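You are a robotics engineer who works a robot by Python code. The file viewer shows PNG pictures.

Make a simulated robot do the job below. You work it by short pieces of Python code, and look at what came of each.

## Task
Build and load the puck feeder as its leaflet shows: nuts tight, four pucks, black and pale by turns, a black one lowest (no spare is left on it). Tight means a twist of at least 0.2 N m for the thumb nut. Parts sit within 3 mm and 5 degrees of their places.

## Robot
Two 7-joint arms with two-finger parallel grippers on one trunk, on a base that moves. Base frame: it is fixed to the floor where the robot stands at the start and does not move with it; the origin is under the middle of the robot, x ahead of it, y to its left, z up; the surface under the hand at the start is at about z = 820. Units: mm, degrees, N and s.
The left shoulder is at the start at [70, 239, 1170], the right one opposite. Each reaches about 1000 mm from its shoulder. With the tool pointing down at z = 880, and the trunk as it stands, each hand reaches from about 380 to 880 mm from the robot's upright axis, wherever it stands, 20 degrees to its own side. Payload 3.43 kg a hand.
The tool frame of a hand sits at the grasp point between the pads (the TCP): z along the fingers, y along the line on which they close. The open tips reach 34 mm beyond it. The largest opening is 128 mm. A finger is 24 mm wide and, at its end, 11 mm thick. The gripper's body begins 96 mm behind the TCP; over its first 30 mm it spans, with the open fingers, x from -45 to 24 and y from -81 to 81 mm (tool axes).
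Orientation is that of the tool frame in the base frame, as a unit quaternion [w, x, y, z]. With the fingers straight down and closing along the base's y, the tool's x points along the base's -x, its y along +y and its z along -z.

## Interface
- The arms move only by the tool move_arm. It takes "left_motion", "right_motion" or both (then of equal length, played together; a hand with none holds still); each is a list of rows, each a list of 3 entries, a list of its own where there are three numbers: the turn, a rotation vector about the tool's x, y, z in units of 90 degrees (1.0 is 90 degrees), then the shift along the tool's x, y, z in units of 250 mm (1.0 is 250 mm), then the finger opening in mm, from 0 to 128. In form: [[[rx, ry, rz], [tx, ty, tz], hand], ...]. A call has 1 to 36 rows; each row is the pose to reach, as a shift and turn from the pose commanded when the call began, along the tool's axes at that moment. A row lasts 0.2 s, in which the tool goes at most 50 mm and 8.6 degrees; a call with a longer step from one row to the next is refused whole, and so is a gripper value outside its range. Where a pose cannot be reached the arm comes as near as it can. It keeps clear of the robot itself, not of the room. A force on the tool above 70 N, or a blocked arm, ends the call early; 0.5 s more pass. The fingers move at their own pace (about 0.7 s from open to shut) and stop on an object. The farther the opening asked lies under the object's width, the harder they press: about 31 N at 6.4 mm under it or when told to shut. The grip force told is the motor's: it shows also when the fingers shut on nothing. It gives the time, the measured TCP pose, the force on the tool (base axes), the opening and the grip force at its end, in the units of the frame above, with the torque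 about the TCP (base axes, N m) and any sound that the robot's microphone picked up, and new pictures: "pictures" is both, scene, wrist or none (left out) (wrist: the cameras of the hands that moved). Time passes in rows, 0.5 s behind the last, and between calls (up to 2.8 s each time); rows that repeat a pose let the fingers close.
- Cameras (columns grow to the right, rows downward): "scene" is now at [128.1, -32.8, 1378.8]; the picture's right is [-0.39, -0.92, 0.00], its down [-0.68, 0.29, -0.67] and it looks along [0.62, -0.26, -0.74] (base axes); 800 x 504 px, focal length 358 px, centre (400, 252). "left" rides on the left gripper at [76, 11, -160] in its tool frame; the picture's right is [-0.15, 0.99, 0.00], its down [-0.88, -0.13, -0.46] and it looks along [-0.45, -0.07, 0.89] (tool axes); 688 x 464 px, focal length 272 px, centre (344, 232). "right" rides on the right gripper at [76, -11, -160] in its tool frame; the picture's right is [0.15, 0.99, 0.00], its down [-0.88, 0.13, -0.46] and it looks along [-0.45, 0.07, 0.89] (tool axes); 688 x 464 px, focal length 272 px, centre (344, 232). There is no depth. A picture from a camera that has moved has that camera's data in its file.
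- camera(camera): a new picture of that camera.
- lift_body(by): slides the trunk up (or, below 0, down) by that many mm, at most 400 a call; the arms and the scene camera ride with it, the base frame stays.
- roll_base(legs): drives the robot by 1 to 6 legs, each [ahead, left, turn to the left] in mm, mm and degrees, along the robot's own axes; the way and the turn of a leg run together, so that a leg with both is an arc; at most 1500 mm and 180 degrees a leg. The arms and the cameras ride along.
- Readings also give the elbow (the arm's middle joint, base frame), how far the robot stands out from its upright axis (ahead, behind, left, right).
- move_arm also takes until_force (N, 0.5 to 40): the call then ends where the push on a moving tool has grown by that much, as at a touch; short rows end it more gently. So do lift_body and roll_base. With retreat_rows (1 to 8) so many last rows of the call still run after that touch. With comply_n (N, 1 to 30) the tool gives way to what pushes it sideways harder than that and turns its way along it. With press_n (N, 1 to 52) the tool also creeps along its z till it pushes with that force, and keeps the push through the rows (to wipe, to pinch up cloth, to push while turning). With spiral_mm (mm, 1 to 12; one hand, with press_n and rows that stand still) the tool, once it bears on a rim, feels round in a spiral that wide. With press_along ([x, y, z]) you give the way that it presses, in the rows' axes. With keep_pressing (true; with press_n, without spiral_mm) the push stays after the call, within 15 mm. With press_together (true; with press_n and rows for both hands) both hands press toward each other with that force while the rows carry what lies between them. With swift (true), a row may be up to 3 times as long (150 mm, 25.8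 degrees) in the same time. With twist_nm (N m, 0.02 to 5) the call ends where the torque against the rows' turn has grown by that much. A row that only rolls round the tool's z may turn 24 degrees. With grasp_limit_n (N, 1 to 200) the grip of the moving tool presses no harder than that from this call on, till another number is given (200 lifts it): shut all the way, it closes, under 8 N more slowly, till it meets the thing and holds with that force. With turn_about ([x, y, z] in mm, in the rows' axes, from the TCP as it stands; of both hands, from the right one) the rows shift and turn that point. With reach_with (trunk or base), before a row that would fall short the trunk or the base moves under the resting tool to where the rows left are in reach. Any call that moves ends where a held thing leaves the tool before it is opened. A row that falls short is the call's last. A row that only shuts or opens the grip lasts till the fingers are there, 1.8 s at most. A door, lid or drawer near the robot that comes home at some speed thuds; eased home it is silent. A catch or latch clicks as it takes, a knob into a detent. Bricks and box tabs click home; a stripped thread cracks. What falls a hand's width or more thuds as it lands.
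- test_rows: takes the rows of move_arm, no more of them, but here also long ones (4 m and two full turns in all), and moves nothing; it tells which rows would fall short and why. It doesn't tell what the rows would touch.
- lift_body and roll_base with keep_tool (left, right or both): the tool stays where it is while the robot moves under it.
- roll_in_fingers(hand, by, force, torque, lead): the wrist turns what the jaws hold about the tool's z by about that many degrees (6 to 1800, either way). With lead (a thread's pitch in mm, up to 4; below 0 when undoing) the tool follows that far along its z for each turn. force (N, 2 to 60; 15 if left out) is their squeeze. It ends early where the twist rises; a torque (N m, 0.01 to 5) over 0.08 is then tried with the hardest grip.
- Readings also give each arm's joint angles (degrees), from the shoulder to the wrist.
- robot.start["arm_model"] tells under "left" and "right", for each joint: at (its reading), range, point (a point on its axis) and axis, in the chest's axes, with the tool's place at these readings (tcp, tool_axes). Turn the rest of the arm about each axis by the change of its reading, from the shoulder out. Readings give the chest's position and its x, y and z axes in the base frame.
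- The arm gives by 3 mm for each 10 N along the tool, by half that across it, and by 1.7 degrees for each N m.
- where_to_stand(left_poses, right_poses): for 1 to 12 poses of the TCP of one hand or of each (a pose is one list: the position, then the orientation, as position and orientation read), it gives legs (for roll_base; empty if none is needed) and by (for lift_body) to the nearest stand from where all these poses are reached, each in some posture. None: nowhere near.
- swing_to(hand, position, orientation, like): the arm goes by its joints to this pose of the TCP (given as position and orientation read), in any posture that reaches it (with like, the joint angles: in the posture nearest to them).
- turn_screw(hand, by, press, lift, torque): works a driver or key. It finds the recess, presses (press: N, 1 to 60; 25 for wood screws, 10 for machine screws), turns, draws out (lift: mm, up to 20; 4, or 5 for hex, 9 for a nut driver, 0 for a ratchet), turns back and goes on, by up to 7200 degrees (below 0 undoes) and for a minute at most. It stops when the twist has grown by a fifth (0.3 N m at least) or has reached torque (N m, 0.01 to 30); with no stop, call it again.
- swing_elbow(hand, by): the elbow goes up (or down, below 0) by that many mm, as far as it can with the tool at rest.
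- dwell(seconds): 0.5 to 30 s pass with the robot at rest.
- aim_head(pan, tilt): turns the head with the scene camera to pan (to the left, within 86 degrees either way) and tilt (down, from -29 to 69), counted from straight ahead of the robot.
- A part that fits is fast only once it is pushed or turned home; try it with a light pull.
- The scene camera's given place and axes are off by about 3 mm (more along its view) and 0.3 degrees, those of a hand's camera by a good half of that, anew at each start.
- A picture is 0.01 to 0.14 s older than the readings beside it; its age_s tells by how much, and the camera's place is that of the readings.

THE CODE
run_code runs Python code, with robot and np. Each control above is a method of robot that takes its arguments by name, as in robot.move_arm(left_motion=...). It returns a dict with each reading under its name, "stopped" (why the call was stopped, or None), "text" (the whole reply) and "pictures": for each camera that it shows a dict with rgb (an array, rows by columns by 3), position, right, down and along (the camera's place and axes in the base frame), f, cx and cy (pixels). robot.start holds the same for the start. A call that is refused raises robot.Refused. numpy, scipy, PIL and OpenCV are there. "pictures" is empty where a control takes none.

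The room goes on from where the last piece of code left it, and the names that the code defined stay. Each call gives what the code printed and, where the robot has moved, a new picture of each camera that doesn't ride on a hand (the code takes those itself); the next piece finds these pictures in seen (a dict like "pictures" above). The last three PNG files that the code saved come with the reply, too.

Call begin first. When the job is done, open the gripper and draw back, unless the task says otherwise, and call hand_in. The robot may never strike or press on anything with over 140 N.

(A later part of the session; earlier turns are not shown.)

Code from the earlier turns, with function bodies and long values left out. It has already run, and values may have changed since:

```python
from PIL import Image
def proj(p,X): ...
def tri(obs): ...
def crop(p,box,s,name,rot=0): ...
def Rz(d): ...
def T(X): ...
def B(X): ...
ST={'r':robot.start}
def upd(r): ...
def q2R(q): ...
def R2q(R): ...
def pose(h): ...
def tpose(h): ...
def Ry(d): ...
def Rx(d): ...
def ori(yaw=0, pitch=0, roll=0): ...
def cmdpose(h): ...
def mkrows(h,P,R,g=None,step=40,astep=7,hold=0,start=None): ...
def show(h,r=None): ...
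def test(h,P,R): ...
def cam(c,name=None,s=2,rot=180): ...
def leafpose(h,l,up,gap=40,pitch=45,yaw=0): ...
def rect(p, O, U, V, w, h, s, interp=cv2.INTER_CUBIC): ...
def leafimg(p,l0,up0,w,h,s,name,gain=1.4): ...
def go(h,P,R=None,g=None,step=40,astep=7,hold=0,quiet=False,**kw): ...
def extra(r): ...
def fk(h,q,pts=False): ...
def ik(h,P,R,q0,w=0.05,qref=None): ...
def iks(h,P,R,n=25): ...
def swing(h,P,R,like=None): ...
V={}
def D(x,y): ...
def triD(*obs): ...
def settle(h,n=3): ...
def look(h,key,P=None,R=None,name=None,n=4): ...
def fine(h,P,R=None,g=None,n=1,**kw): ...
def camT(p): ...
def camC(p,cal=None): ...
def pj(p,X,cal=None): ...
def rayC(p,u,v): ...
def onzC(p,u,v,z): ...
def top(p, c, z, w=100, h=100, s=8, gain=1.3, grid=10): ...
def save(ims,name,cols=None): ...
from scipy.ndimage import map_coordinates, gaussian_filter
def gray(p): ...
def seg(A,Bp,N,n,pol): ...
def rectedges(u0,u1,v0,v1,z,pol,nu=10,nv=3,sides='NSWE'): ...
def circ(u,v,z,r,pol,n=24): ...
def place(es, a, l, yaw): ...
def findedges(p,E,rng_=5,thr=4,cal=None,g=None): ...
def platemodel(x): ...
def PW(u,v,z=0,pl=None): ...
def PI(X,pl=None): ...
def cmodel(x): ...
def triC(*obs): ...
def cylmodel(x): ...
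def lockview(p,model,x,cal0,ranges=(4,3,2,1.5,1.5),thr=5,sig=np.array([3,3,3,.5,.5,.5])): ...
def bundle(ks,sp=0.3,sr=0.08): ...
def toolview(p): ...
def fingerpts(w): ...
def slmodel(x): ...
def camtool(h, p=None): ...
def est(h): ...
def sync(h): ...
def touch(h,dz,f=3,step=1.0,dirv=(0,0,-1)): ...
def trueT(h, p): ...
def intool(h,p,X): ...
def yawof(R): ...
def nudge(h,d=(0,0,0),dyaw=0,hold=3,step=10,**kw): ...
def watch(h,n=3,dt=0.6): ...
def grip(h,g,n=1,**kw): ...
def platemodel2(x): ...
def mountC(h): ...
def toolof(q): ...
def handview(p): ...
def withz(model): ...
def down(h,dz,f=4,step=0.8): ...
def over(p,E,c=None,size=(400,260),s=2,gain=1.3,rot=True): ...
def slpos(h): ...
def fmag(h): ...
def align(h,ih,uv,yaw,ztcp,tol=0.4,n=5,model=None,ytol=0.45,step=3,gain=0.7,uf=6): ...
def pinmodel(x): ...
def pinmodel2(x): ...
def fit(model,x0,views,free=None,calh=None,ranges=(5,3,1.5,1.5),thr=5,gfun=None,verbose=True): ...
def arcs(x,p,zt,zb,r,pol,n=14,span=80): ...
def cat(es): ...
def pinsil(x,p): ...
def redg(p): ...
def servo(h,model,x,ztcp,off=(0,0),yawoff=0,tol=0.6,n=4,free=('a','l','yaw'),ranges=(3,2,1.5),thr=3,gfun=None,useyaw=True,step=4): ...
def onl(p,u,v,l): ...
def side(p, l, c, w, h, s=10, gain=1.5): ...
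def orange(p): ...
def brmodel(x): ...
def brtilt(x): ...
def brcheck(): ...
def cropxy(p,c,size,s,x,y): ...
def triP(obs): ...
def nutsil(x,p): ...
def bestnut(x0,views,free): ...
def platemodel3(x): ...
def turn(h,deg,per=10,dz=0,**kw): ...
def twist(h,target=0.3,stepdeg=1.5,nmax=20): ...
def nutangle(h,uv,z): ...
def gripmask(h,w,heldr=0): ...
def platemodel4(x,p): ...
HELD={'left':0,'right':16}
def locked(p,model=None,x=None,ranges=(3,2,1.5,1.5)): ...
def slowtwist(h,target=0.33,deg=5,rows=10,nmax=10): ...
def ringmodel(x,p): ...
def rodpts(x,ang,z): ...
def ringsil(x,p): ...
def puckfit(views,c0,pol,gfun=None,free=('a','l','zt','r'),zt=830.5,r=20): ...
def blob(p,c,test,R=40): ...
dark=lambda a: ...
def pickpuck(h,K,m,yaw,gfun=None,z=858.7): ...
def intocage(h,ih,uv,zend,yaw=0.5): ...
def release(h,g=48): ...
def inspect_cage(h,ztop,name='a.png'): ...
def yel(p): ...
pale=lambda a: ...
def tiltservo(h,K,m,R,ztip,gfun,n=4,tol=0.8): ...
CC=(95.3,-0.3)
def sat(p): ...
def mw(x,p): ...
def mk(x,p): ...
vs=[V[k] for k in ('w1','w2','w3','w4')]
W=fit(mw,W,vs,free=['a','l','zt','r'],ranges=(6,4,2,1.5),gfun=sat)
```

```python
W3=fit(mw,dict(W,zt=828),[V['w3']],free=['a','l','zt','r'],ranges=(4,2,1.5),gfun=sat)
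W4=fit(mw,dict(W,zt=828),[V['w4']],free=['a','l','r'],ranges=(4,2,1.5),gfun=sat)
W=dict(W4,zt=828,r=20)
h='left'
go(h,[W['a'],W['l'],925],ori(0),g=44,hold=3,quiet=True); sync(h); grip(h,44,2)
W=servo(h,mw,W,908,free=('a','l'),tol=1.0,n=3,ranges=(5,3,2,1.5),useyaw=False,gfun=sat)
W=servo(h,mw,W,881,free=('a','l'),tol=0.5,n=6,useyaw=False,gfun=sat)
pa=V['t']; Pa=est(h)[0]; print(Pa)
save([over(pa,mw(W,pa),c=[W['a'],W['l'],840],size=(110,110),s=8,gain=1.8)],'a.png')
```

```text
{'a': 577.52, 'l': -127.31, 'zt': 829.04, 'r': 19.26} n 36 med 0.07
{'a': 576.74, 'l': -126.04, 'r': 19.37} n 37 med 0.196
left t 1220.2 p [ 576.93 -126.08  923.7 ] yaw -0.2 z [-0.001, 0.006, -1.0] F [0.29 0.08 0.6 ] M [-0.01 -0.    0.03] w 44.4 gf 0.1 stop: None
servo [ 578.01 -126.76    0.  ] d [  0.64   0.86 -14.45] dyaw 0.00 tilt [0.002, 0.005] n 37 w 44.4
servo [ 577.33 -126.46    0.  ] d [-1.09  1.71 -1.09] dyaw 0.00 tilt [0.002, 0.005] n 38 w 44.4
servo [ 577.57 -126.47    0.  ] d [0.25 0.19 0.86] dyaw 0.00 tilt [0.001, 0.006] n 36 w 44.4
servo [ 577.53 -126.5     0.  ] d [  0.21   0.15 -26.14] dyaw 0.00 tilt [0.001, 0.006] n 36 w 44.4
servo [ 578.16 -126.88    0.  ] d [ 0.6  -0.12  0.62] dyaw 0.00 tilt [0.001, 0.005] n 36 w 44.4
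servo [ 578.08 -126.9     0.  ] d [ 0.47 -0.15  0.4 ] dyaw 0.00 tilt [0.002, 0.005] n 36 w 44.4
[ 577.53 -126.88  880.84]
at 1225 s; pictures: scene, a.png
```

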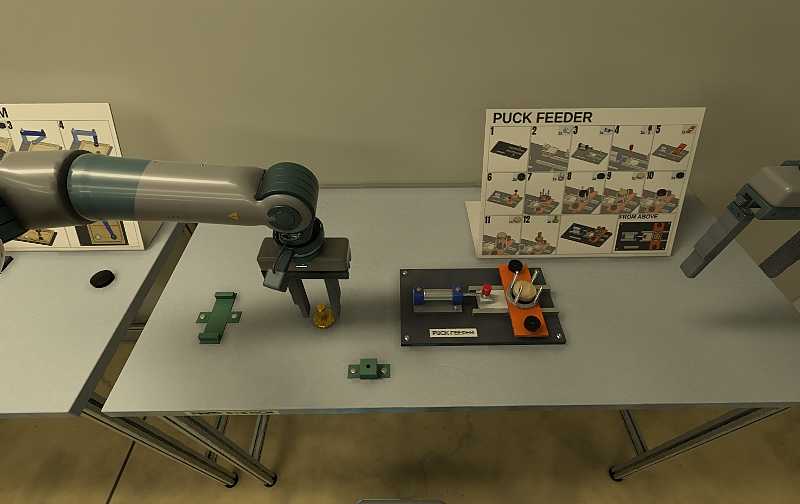

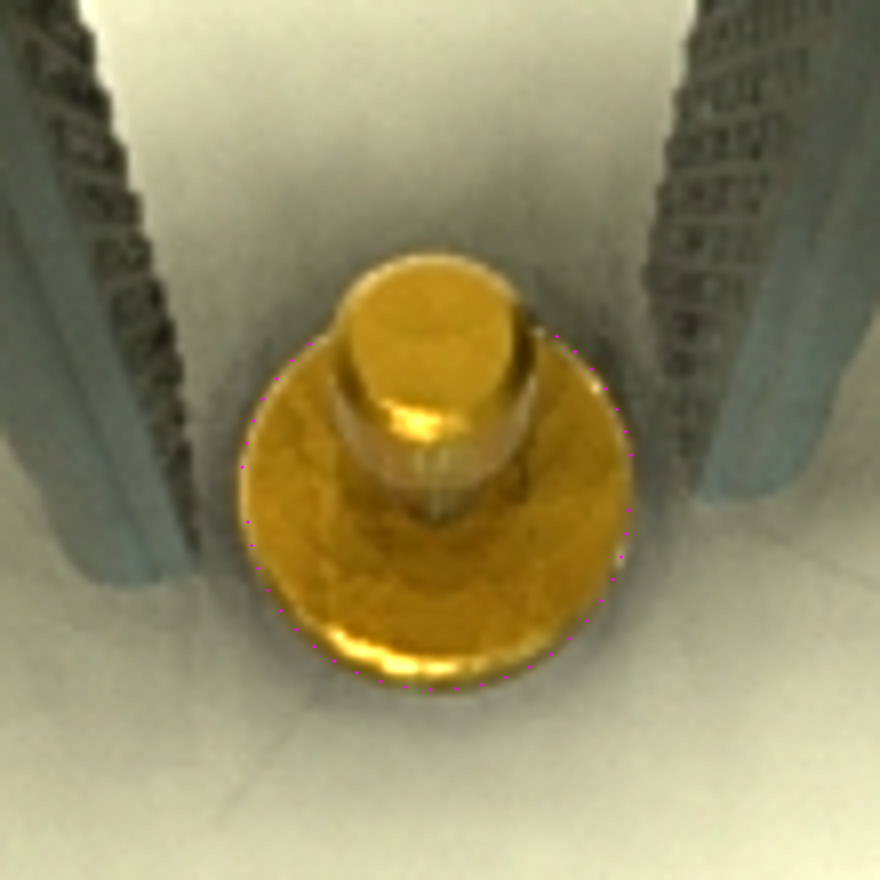

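```python
grip(h,0,8,grasp_limit_n=28)
Pg=(est(h)[0]+Pa)/2; print(Pg)
if 12<ST['r']['left_width']<22:
    nudge(h,[0,0,12],step=3,hold=0,quiet=True); nudge(h,[0,0,70],step=15,hold=3)
    p=cam(h); p['hand']=h; hv=handview(p)
    def mwh(x,p):
        A=arcs(x,p,x['zt']-0.4,820.4,x['r'],1,24,65)
        return cat(A[1:])
    IW=fit(mwh,dict(W,a=0,l=0.45,r=19.7,dz=-Pg[2]),[hv],free=['a','l'],ranges=(3,2,1.5),gfun=sat)
    IW['below']=Pg[2]-823; IW['hang']=Pg[2]-820; IW['yaw']=0; print(IW)
    HELD[h]=24
    save([over(hv,mw(IW,hv),c=[0,0,-40],size=(110,110),s=8,gain=1.8)],'a.png')
```

```text
left t 1227.8 p [ 578.49 -126.47  881.9 ] yaw -0.2 z [0.005, 0.007, -1.0] F [-0.51  0.69 -0.3 ] M [ 0.   -0.01  0.04] w 17.0 gf 31.3 stop: None
[ 577.53 -126.97  881.09]
left t 1230.8 p [ 576.58 -128.15  963.3 ] yaw -0.3 z [0.003, 0.006, -1.0] F [ 0.63 -0.03 -1.6 ] M [0.   0.   0.02] w 17.0 gf 31.3 stop: None
{'a': 1.06, 'l': 0.84} n 21 med 0.084
{'a': np.float64(1.0647948674365946), 'l': np.float64(0.8369872525103305), 'yaw': 0, 'zt': 828, 'r': 19.7, 'zk': 868, 'rk': 8, '_n': 21, 'dz': np.float64(-881.0948563798564), 'below': np.float64(58.094856379856424), 'hang': np.float64(61.094856379856424)}
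at 1231 s; pictures: scene, a.png
```

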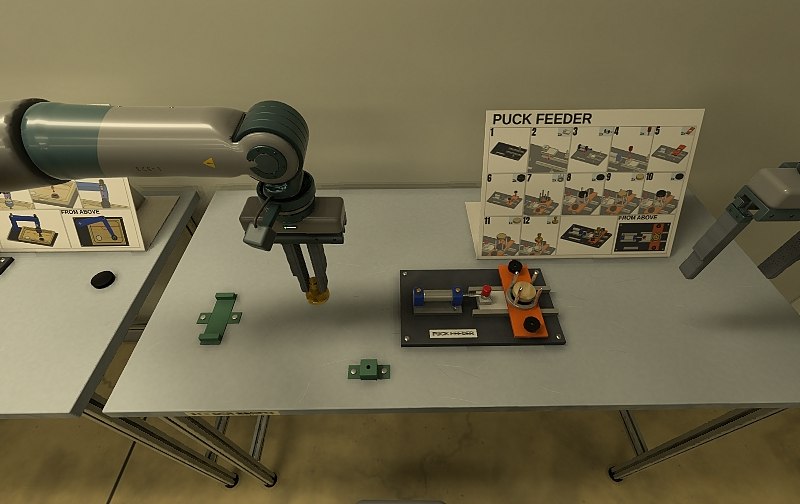

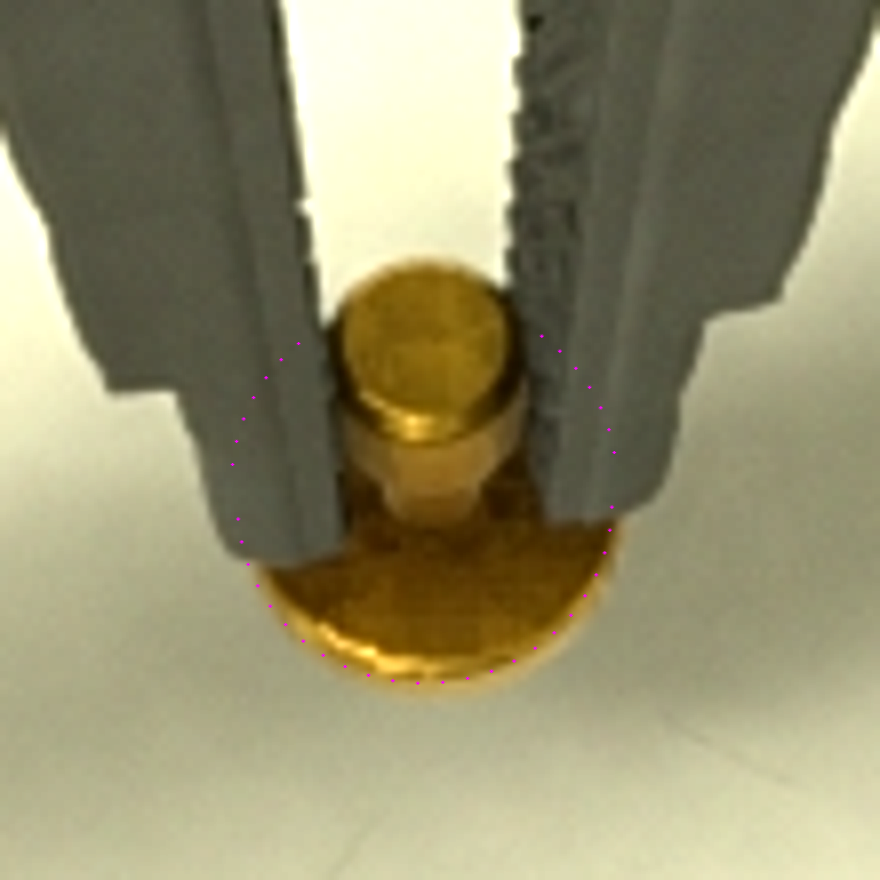

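```python
IW['a']=0.3; IW['l']=0.45
go(h,[590,-160,995],ori(0),hold=0,quiet=True,step=20)
go(h,[605,-400,995],ori(0),hold=0,quiet=True,step=25)
go(h,PW(*CC,990),ori(0.5),step=20,hold=3); sync(h)
P,R=align(h,IW,CC,0,975,tol=0.7,n=4,ytol=0.8)
P,R=align(h,IW,CC,0,969,tol=0.5,n=5,ytol=0.8,step=1.5,uf=3)
p=V['t']; hv=handview(p)
save([over(hv,mw(IW,hv),c=[0,0,-50],size=(110,110),s=8,gain=2.0)],'a.png')
```

```text
left t 1236.4 p [ 608.6  -502.06  988.4 ] yaw 0.7 z [-0.003, -0.007, -1.0] F [ 0.17  0.15 -1.4 ] M [-0.02 -0.02  0.01] w 17.0 gf 31.4 stop: None
align part uv [97.46  0.32] z 988.95 dyaw -0.22 tilt [0.002, -0.006] n 132/144 shift 1.4 F 1.4 w 17.0
align part uv [95.8   1.32] z 975.81 dyaw -0.21 tilt [0.001, 0.005] n 131/143 shift 2.0 F 2.0 w 17.0
align part uv [95.67  1.27] z 975.88 dyaw -0.21 tilt [0.001, 0.005] n 131/143 shift 2.0 F 0.7 w 17.0
align part uv [95.79  0.16] z 975.15 dyaw -0.22 tilt [0.001, 0.006] n 132/143 shift 0.9 F 1.1 w 17.3
align part uv [95.79  0.16] z 975.18 dyaw -0.22 tilt [0.001, 0.006] n 132/143 shift 0.9 F 1.1 w 17.3
align part uv [94.73 -1.49] z 969.46 dyaw -0.19 tilt [0.001, 0.004] n 129/141 shift 1.0 F 1.3 w 17.3
align part uv [95.   -0.33] z 968.59 dyaw -0.21 tilt [0.001, 0.005] n 132/143 shift 0.6 F 2.0 w 17.3
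at 1242 s; pictures: scene, a.png
```

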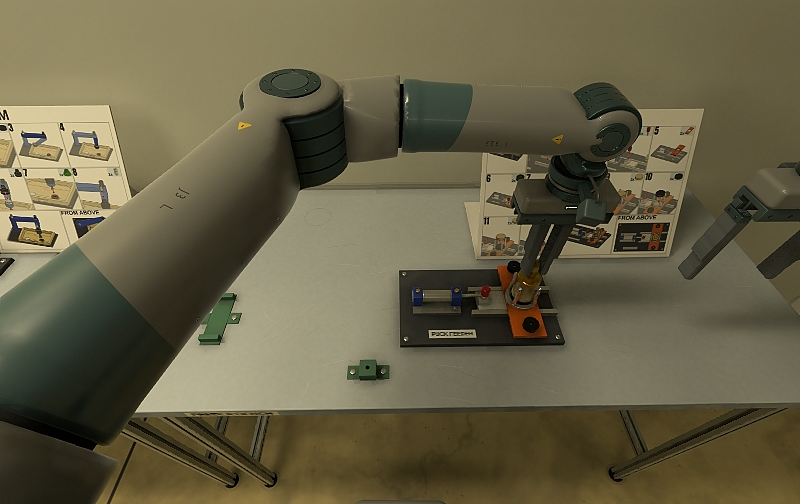

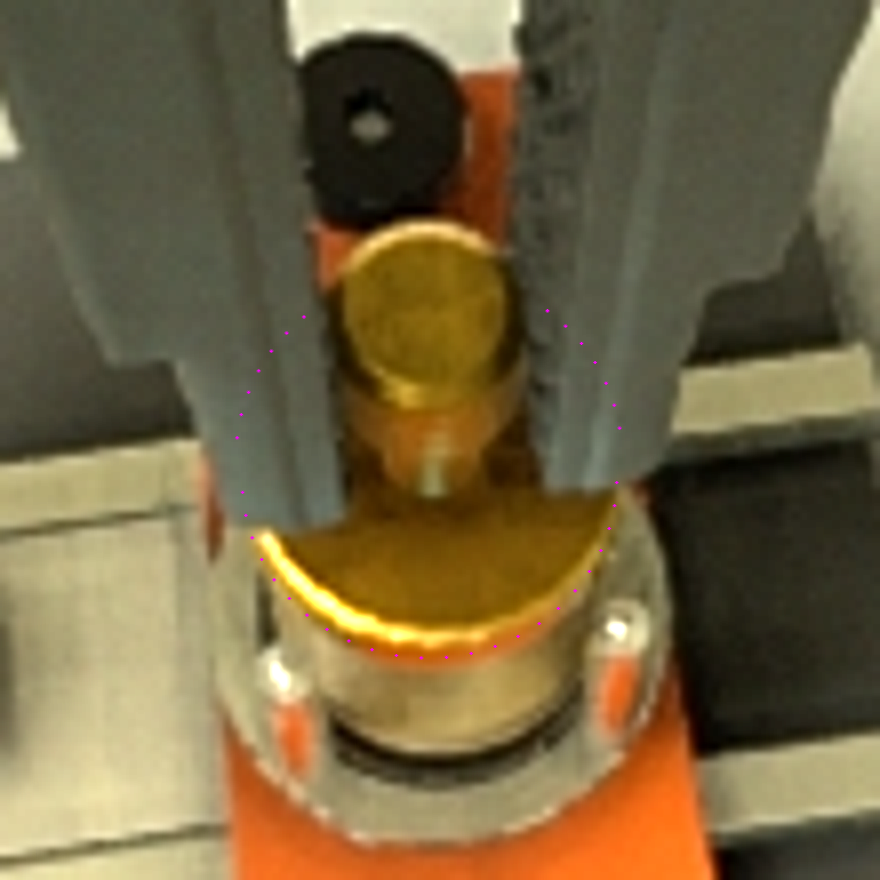

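```python
ok=True
for z in (964,959,952,945,938):
    P,R=align(h,IW,CC,0,z,tol=0.7,n=3,ytol=0.8,step=1.2,uf=3.5)
    if ST['r']['stopped']: ok=False; break
if ok:
    r=down(h,9,3,0.6)
    P,R=align(h,IW,CC,0,None,n=1)
p=cam(h); p['hand']=h; hv=handview(p)
save([over(hv,mw(IW,hv),c=[0,0,-50],size=(110,110),s=8,gain=2.0)],'a.png')
```

```text
align part uv [95.01 -0.33] z 968.61 dyaw -0.21 tilt [0.001, 0.005] n 133/143 shift 0.7 F 2.0 w 17.3
align part uv [95.18  0.06] z 963.56 dyaw -0.20 tilt [0.001, 0.006] n 130/141 shift 0.9 F 1.5 w 17.3
align part uv [95.18  0.07] z 963.55 dyaw -0.20 tilt [0.001, 0.006] n 130/141 shift 0.9 F 1.5 w 17.3
align part uv [95.34 -0.58] z 959.73 dyaw -0.20 tilt [-0.0, 0.005] n 131/141 shift 0.9 F 1.5 w 17.3
align part uv [95.34 -0.59] z 959.74 dyaw -0.20 tilt [-0.0, 0.005] n 131/141 shift 0.9 F 1.5 w 17.3
align part uv [95.12 -0.03] z 952.49 dyaw -0.20 tilt [0.0, 0.005] n 130/143 shift 0.7 F 1.3 w 17.3
align part uv [95.12 -0.03] z 952.47 dyaw -0.20 tilt [0.0, 0.005] n 130/143 shift 0.8 F 1.3 w 17.3
align part uv [94.98  0.46] z 944.00 dyaw -0.21 tilt [0.002, 0.005] n 130/145 shift 1.7 F 1.3 w 17.3
align part uv [96.09 -0.46] z 944.50 dyaw -0.20 tilt [0.0, 0.005] n 130/143 shift 1.2 F 1.9 w 17.3
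align part uv [96.09 -0.47] z 944.49 dyaw -0.19 tilt [0.0, 0.005] n 130/143 shift 1.2 F 1.9 w 17.3
align part uv [95.4  -0.11] z 938.00 dyaw -0.20 tilt [0.0, 0.006] n 131/144 shift 1.5 F 2.0 w 17.3
left t 1254.0 p [ 608.8  -498.37  935.2 ] yaw 0.9 z [-0.002, 0.002, -1.0] F [ 0.11 -0.38  0.4 ] M [ 0.02 -0.02  0.02] w 17.3 gf 31.3 stop: stopped in row 10 (left hand): the force on the tool changed by as much as was asked; the commanded pose now lies on the row's line, as far along as the tool got
align part uv [94.7  -0.17] z 935.32 dyaw -0.21 tilt [0.001, 0.005] n 129/145 shift 1.1 F 0.6 w 17.3
at 1254 s; pictures: scene, a.png
```

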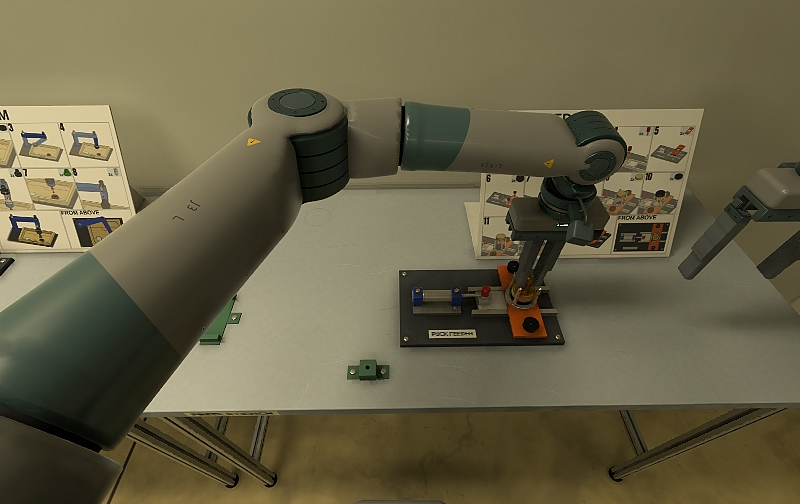

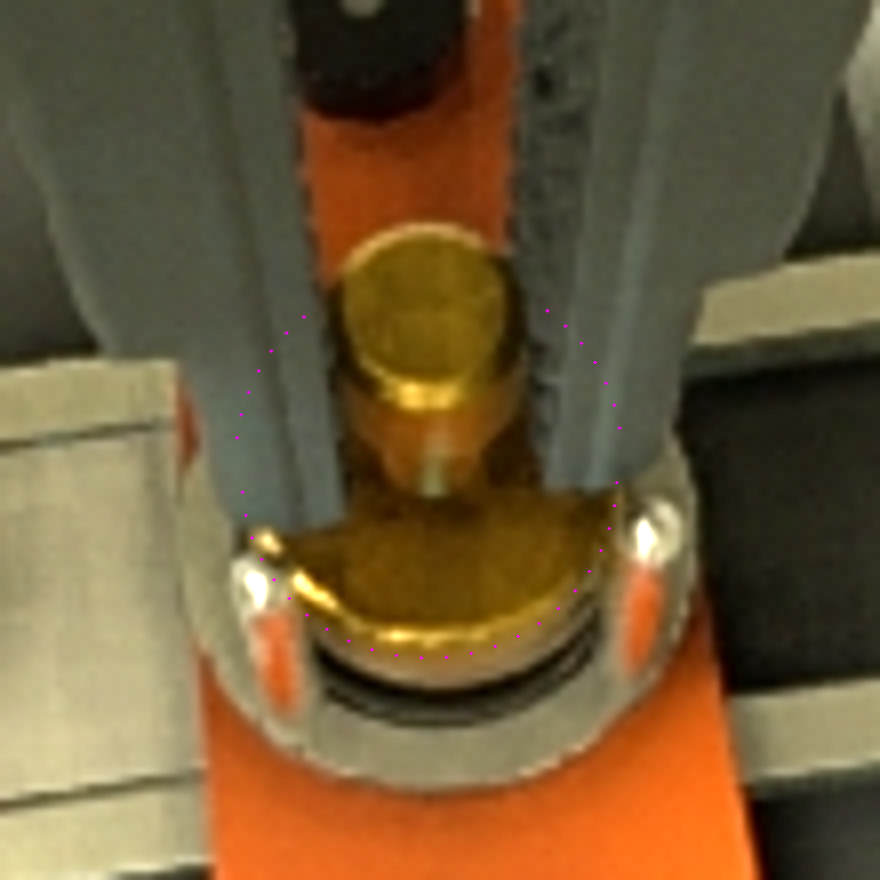

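```python
r=down(h,4,3,0.4)
P,R=align(h,IW,CC,0,None,n=1)
r=upd(robot.dwell(seconds=1)); show(h)
```

```text
left t 1256.2 p [ 608.81 -498.05  935.2 ] yaw 0.9 z [-0.002, 0.002, -1.0] F [-0.17 -0.15 -0.3 ] M [-0.03  0.   -0.01] w 17.3 gf 31.2 stop: stopped in row 8 (left hand): the force on the tool changed by as much as was asked; the commanded pose now lies on the row's line, as far along as the tool got
align part uv [94.31 -0.08] z 935.35 dyaw -0.21 tilt [0.001, 0.005] n 131/145 shift 1.0 F 0.4 w 17.3
left t 1257.2 p [ 608.91 -498.02  935.3 ] yaw 0.9 z [-0.002, 0.002, -1.0] F [-0.19 -0.05  0.2 ] M [ 0.02 -0.05  0.03] w 17.3 gf 31.0 stop: None
at 1257 s; pictures: scene
```

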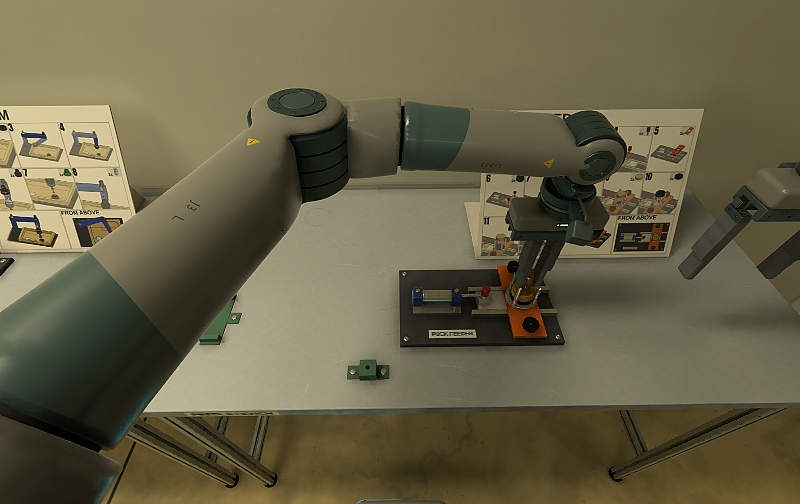

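```python
grip(h,30,4); HELD[h]=0
r=nudge(h,[0,0,30],step=3,hold=0,quiet=True,until_force=4); show(h)
if not r['stopped']:
    P=cmdpose(h)[0]
    go(h,[P[0],P[1],990],None,step=8,hold=1,quiet=True)
    grip(h,110,4,grasp_limit_n=200)
    p=look(h,'f1',[608,-500,985],ori(0,22),'a.png')
```

```text
left t 1258.3 p [ 607.72 -499.71  934.6 ] yaw 0.3 z [-0.003, 0.006, -1.0] F [-0.19 -0.05 -0.1 ] M [ 0.03  0.02 -0.03] w 30.1 gf 0.1 stop: None
left t 1261.1 p [ 608.49 -500.22  963.2 ] yaw 0.3 z [-0.003, 0.006, -1.0] F [-0.04 -0.22  0.6 ] M [-0.01 -0.   -0.02] w 30.1 gf 0.0 stop: None
left t 1263.6 p [ 607.82 -500.41  989.5 ] yaw 0.3 z [-0.005, 0.005, -1.0] F [-0.45 -0.23 -0.2 ] M [-0.01  0.04  0.01] w 109.6 gf 0.1 stop: None
left t 1265.3 p [ 606.88 -500.78  983.5 ] yaw -0.1 z [0.369, -0.001, -0.929] F [-0.33 -0.3  -0.2 ] M [0.   0.02 0.05] w 109.6 gf 0.1 stop: None
at 1265 s; pictures: scene, a.png
```

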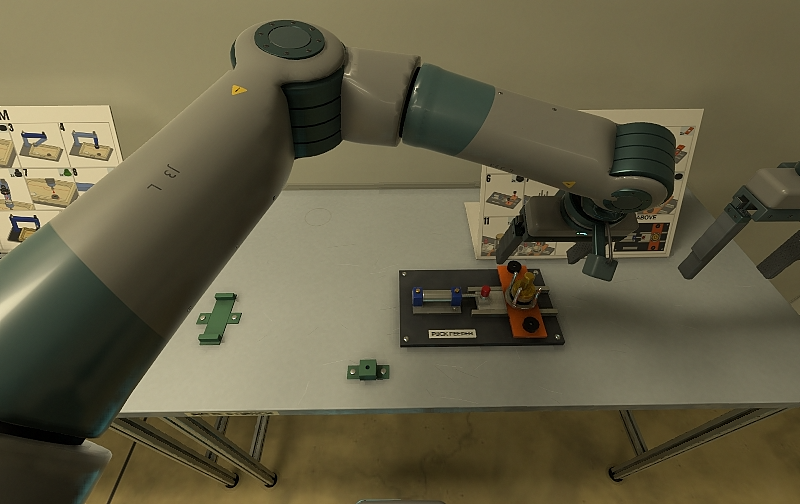

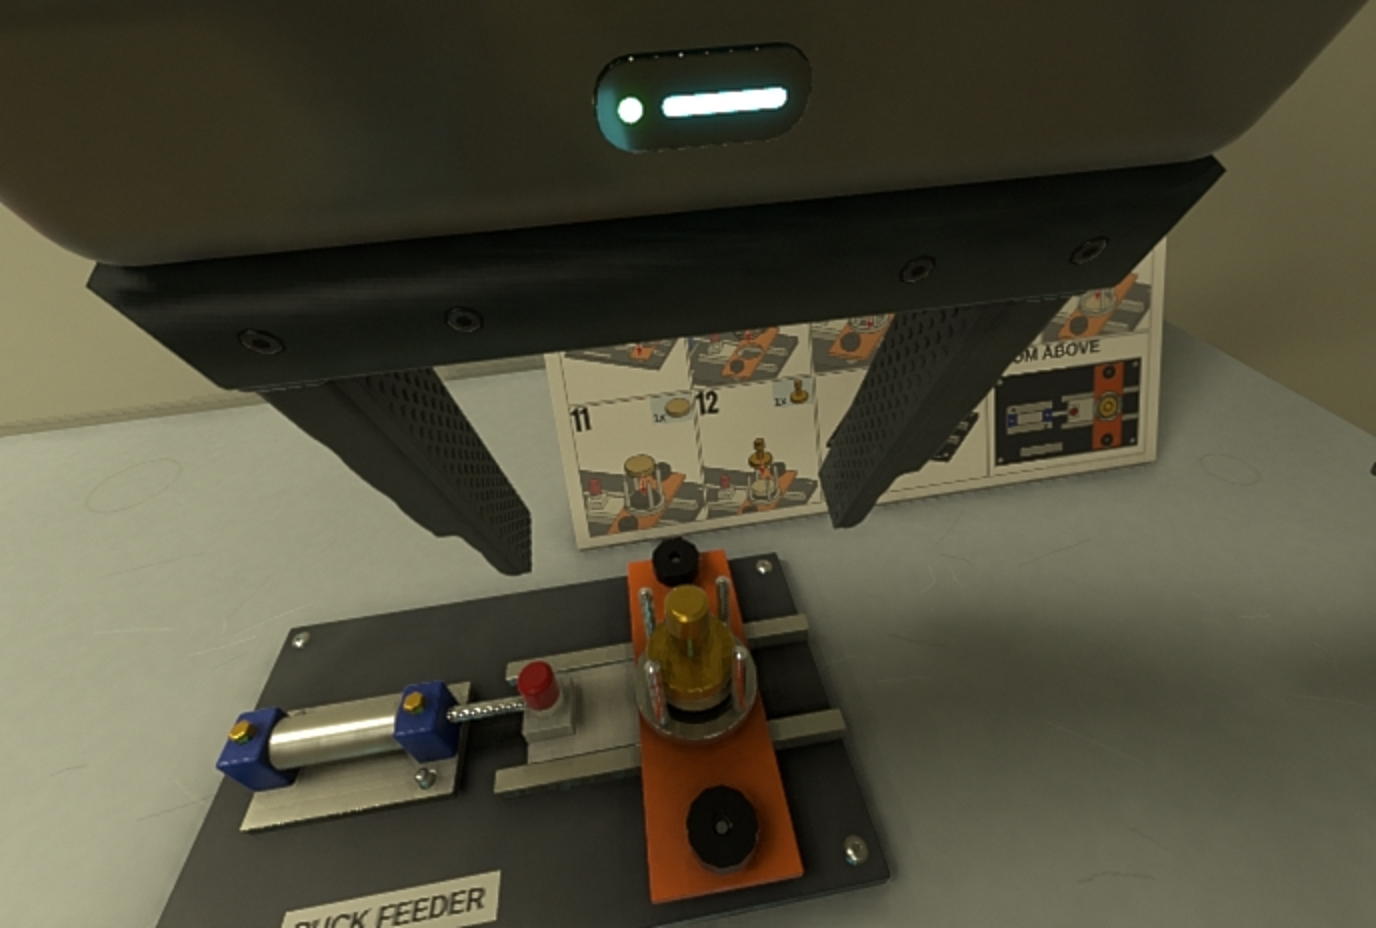

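```python
go('left',[590,-470,1030],ori(0,10),hold=0,quiet=True)
go('left',[560,-60,1040],ori(0),hold=1)
test('right',[590,-680,990],ori(80,20))
test('right',[600,-640,905],ori(85,45))
print(ST['r']['right_elbow'], ST['r']['right_joints'] if 'right_joints' in ST['r'] else list(ST['r']))
print(PW(150,0,0),PW(-150,0,0))
```

```text
left t 1269.3 p [ 560.26  -60.95 1039.9 ] yaw -0.2 z [-0.004, 0.001, -1.0] F [-0.45  0.5  -0.5 ] M [0.04 0.01 0.02] w 109.6 gf 0.1 stop: None
every row is in reach
every row is in reach
[-0.4, -958.1, 1206.7] ['stopped', 'text', 'time', 'left_position', 'left_orientation', 'left_force', 'left_moment', 'left_width', 'left_gripper_force', 'left_joint angles', 'left_elbow', 'right_position', 'right_orientation', 'right_force', 'right_moment', 'right_width', 'right_gripper_force', 'right_joint angles', 'right_elbow', "left joints allow a turn about the tool's z of", 'trunk travel left (down, up)', 'robot x, y, heading', 'stands out', 'chest position', 'chest axes', 'head pan, tilt', 'pictures']
[ 609.99 -554.6     0.  ] [ 607.25 -254.61    0.  ]
at 1269 s; pictures: scene
```

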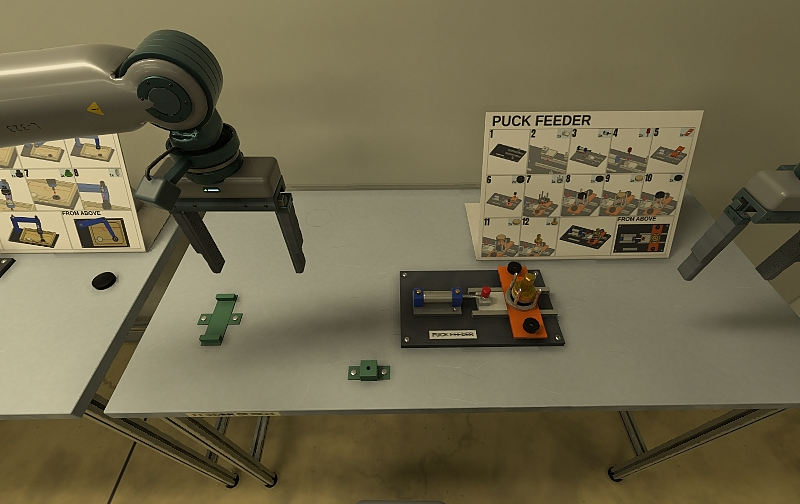

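```python
go('right',[570,-700,1000],ori(85,15),hold=0,quiet=True)
go('right',[595,-660,950],ori(85,42),hold=0,quiet=True)
r=go('right',[602,-625,900],ori(87,45),step=10,hold=3,until_force=6)
p=look('right','side',name='a.png')
im=over(p,[[609,-500,870]],c=[609,-500,870],size=(130,130),s=7,gain=1.8)
save([im],'b.png')
```

```text
right t 1277.7 p [ 602.9  -630.67  899.1 ] yaw 87.1 z [0.039, 0.708, -0.706] F [-0.27  0.23 -0.3 ] M [ 0.    0.02 -0.03] w 110.5 gf 0.0 stop: None
right t 1277.7 p [ 602.9  -630.67  899.1 ] yaw 87.1 z [0.039, 0.708, -0.706] F [-0.27  0.23 -0.3 ] M [ 0.    0.02 -0.03] w 110.5 gf 0.0 stop: None
at 1278 s; pictures: scene, a.png, b.png
```

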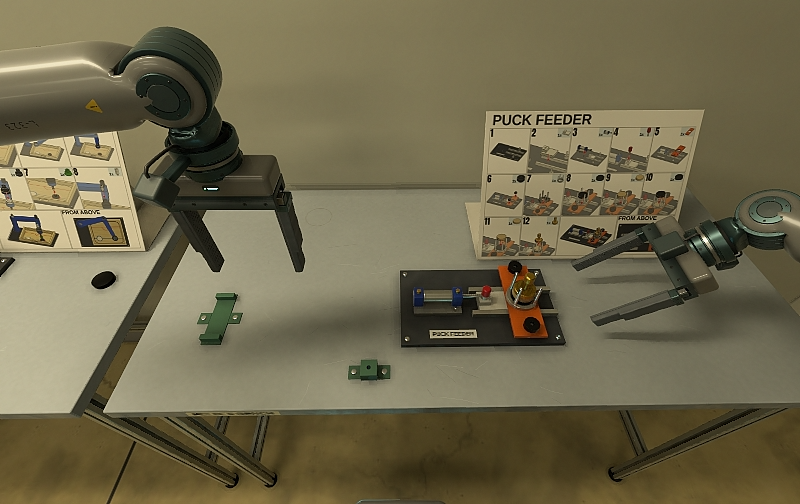

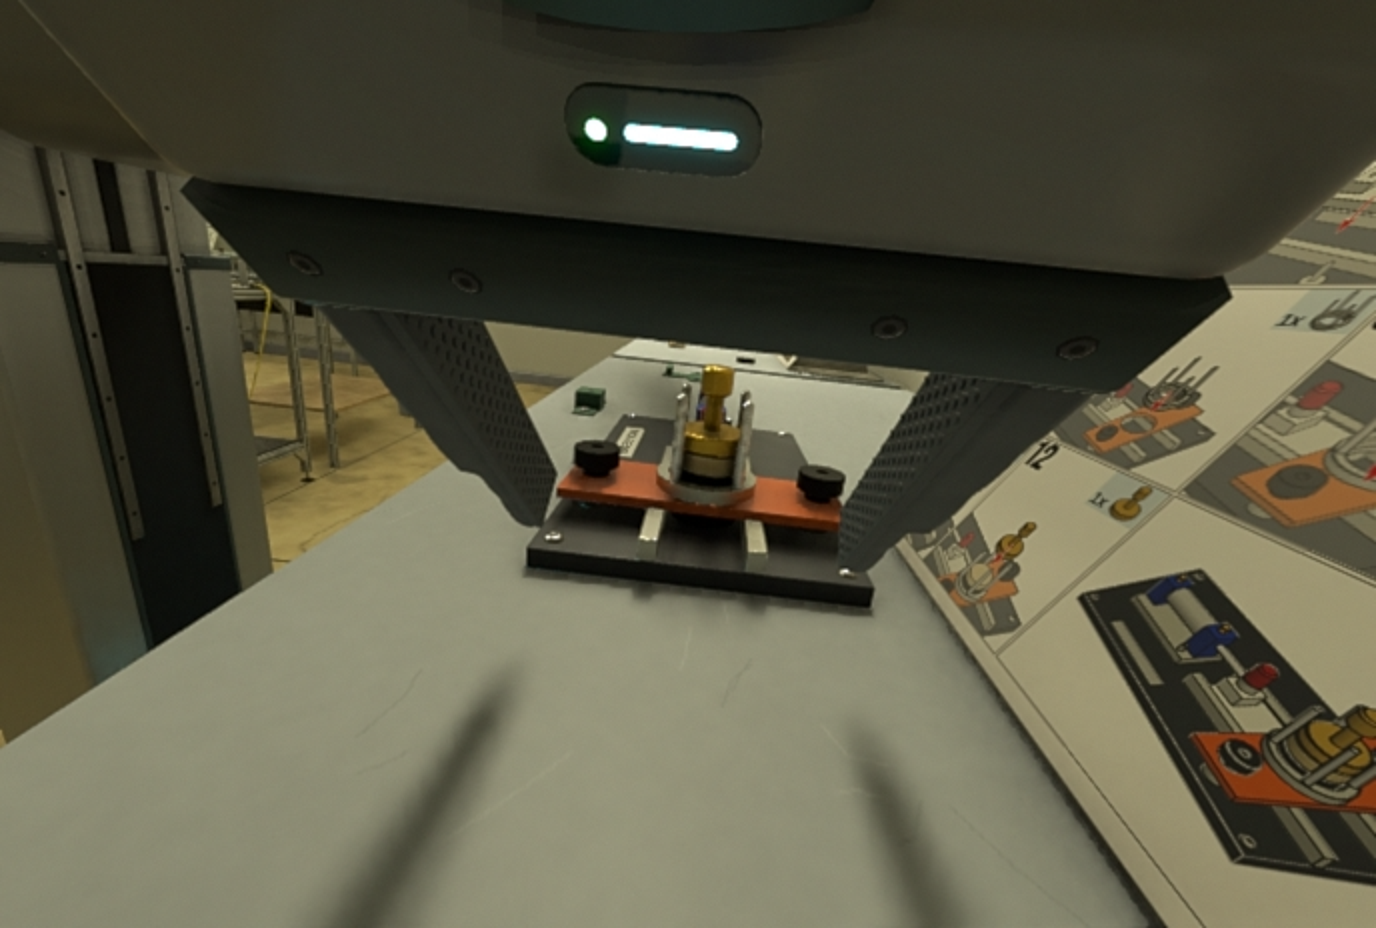

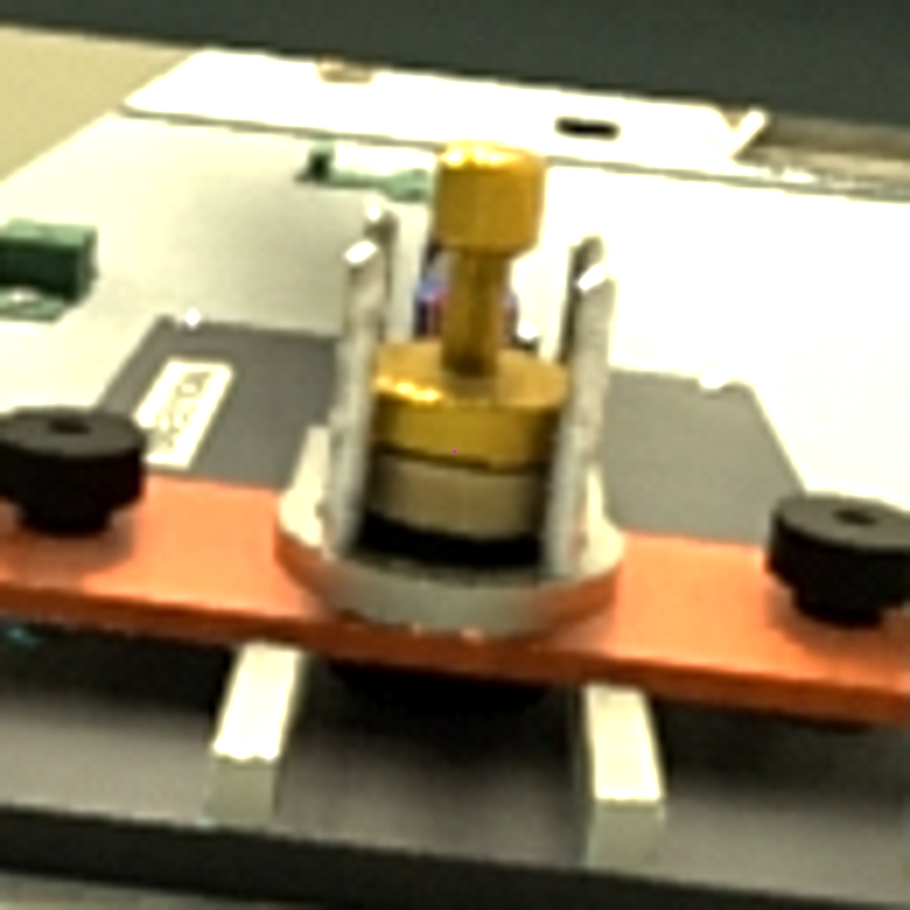

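```python
go('right',[590,-665,960],ori(85,42),hold=0,quiet=True,step=25)
go('right',[560,-700,1010],ori(85,10),hold=0,quiet=True)
go('right',[520,-760,1040],ori(0),hold=2)
go('left',[600,-300,1040],ori(0),hold=0,quiet=True)
p=look('left','top',[650,-430,1010],ori(0,0),'a.png')
go('left',[560,-250,1050],ori(0),hold=0,quiet=True)
go('left',[520,-20,1050],ori(0),hold=2)
s=robot.camera(camera='scene')['pictures']['scene']['rgb']
Image.fromarray(s).crop((380,100,720,360)).resize((1360,1040),Image.BICUBIC).save('b.png')
```

```text
right t 1283.3 p [ 518.73 -764.03 1040.  ] yaw 0.1 z [0.011, -0.005, -1.0] F [ 0.66  0.6  -0.3 ] M [-0.02  0.01  0.  ] w 110.5 gf 0.0 stop: None
left t 1287.0 p [ 646.59 -431.76 1007.2 ] yaw -0.3 z [-0.002, -0.0, -1.0] F [ 0.12 -0.07  0.2 ] M [-0.01  0.03  0.  ] w 109.6 gf 0.0 stop: None
left t 1290.7 p [ 521.07  -19.04 1048.9 ] yaw -0.2 z [0.0, -0.002, -1.0] F [ 0.15 -0.17  0.  ] M [0.   0.02 0.01] w 109.6 gf 0.0 stop: None
at 1291 s; pictures: scene, a.png, b.png
```

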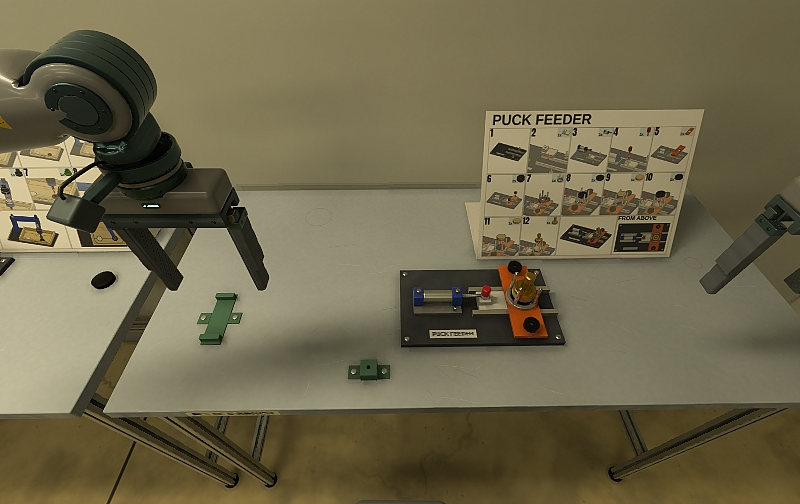

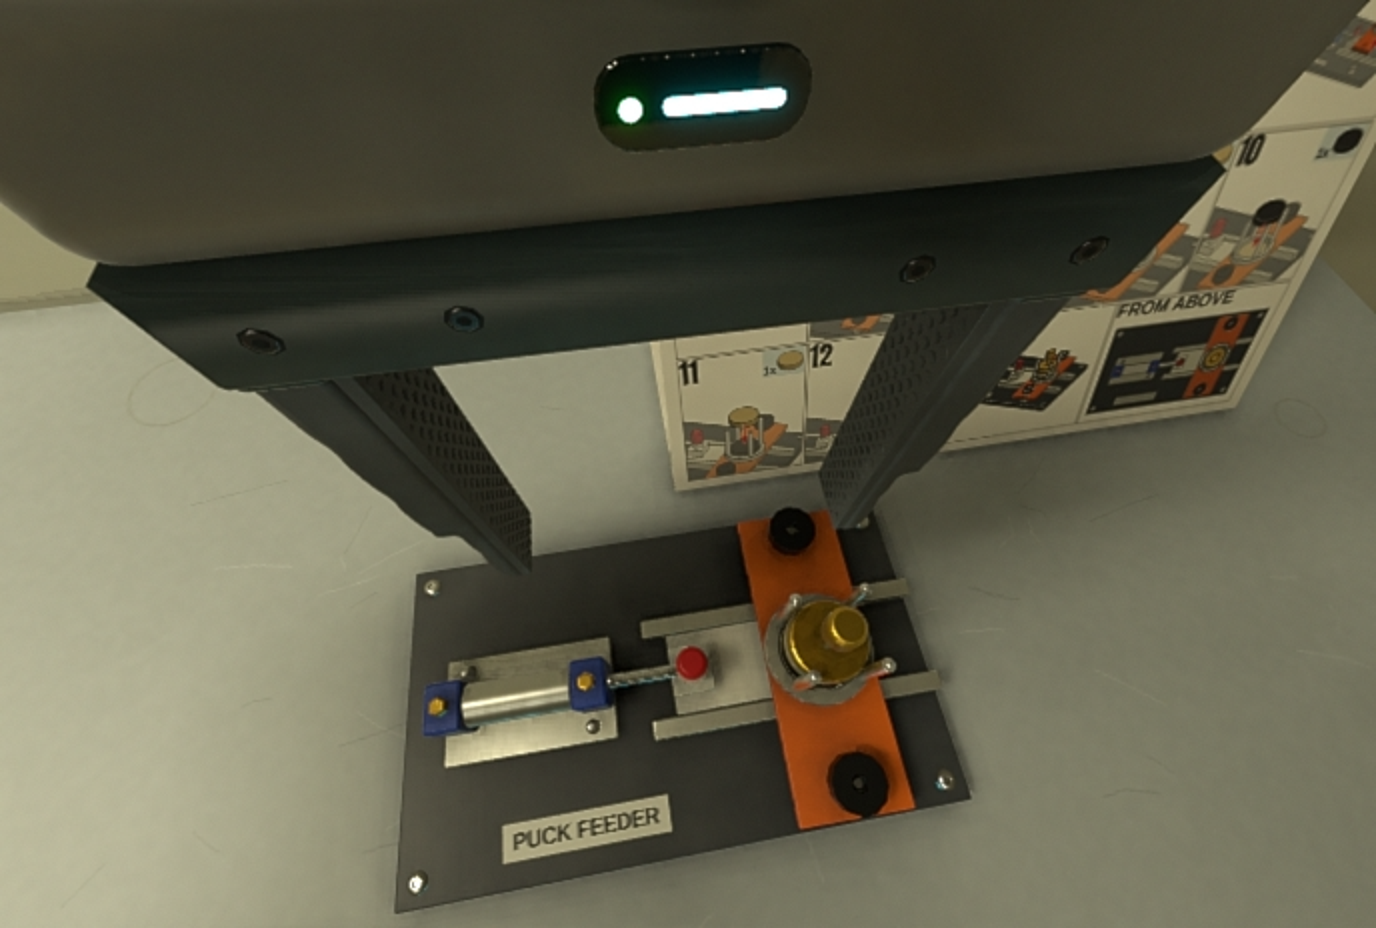

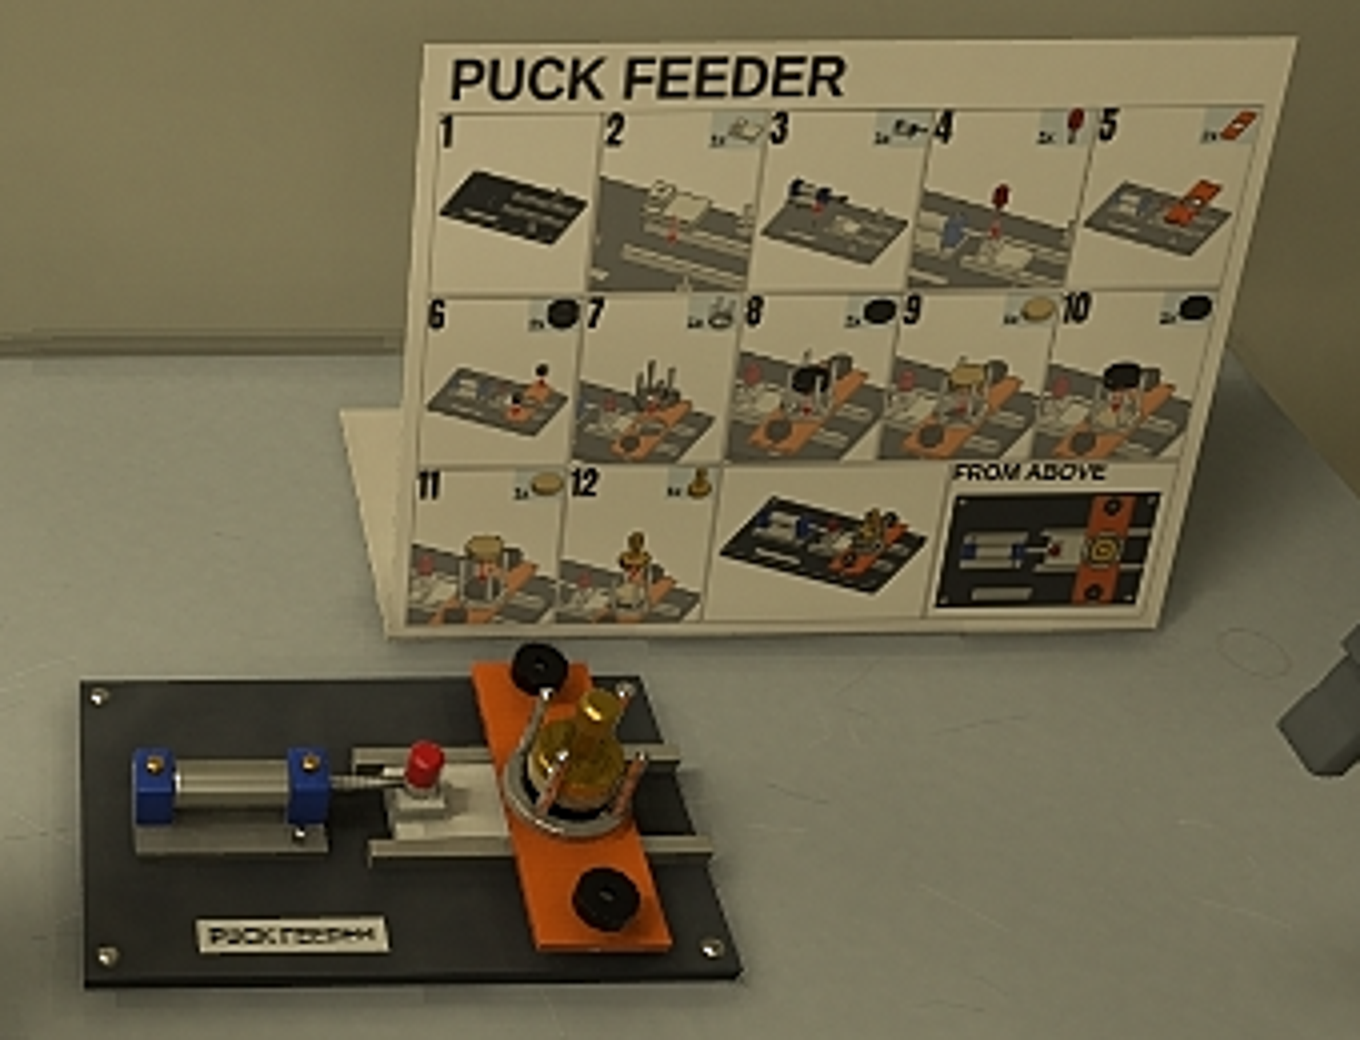

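Request:
hand_in()

```text
Handed in.
```

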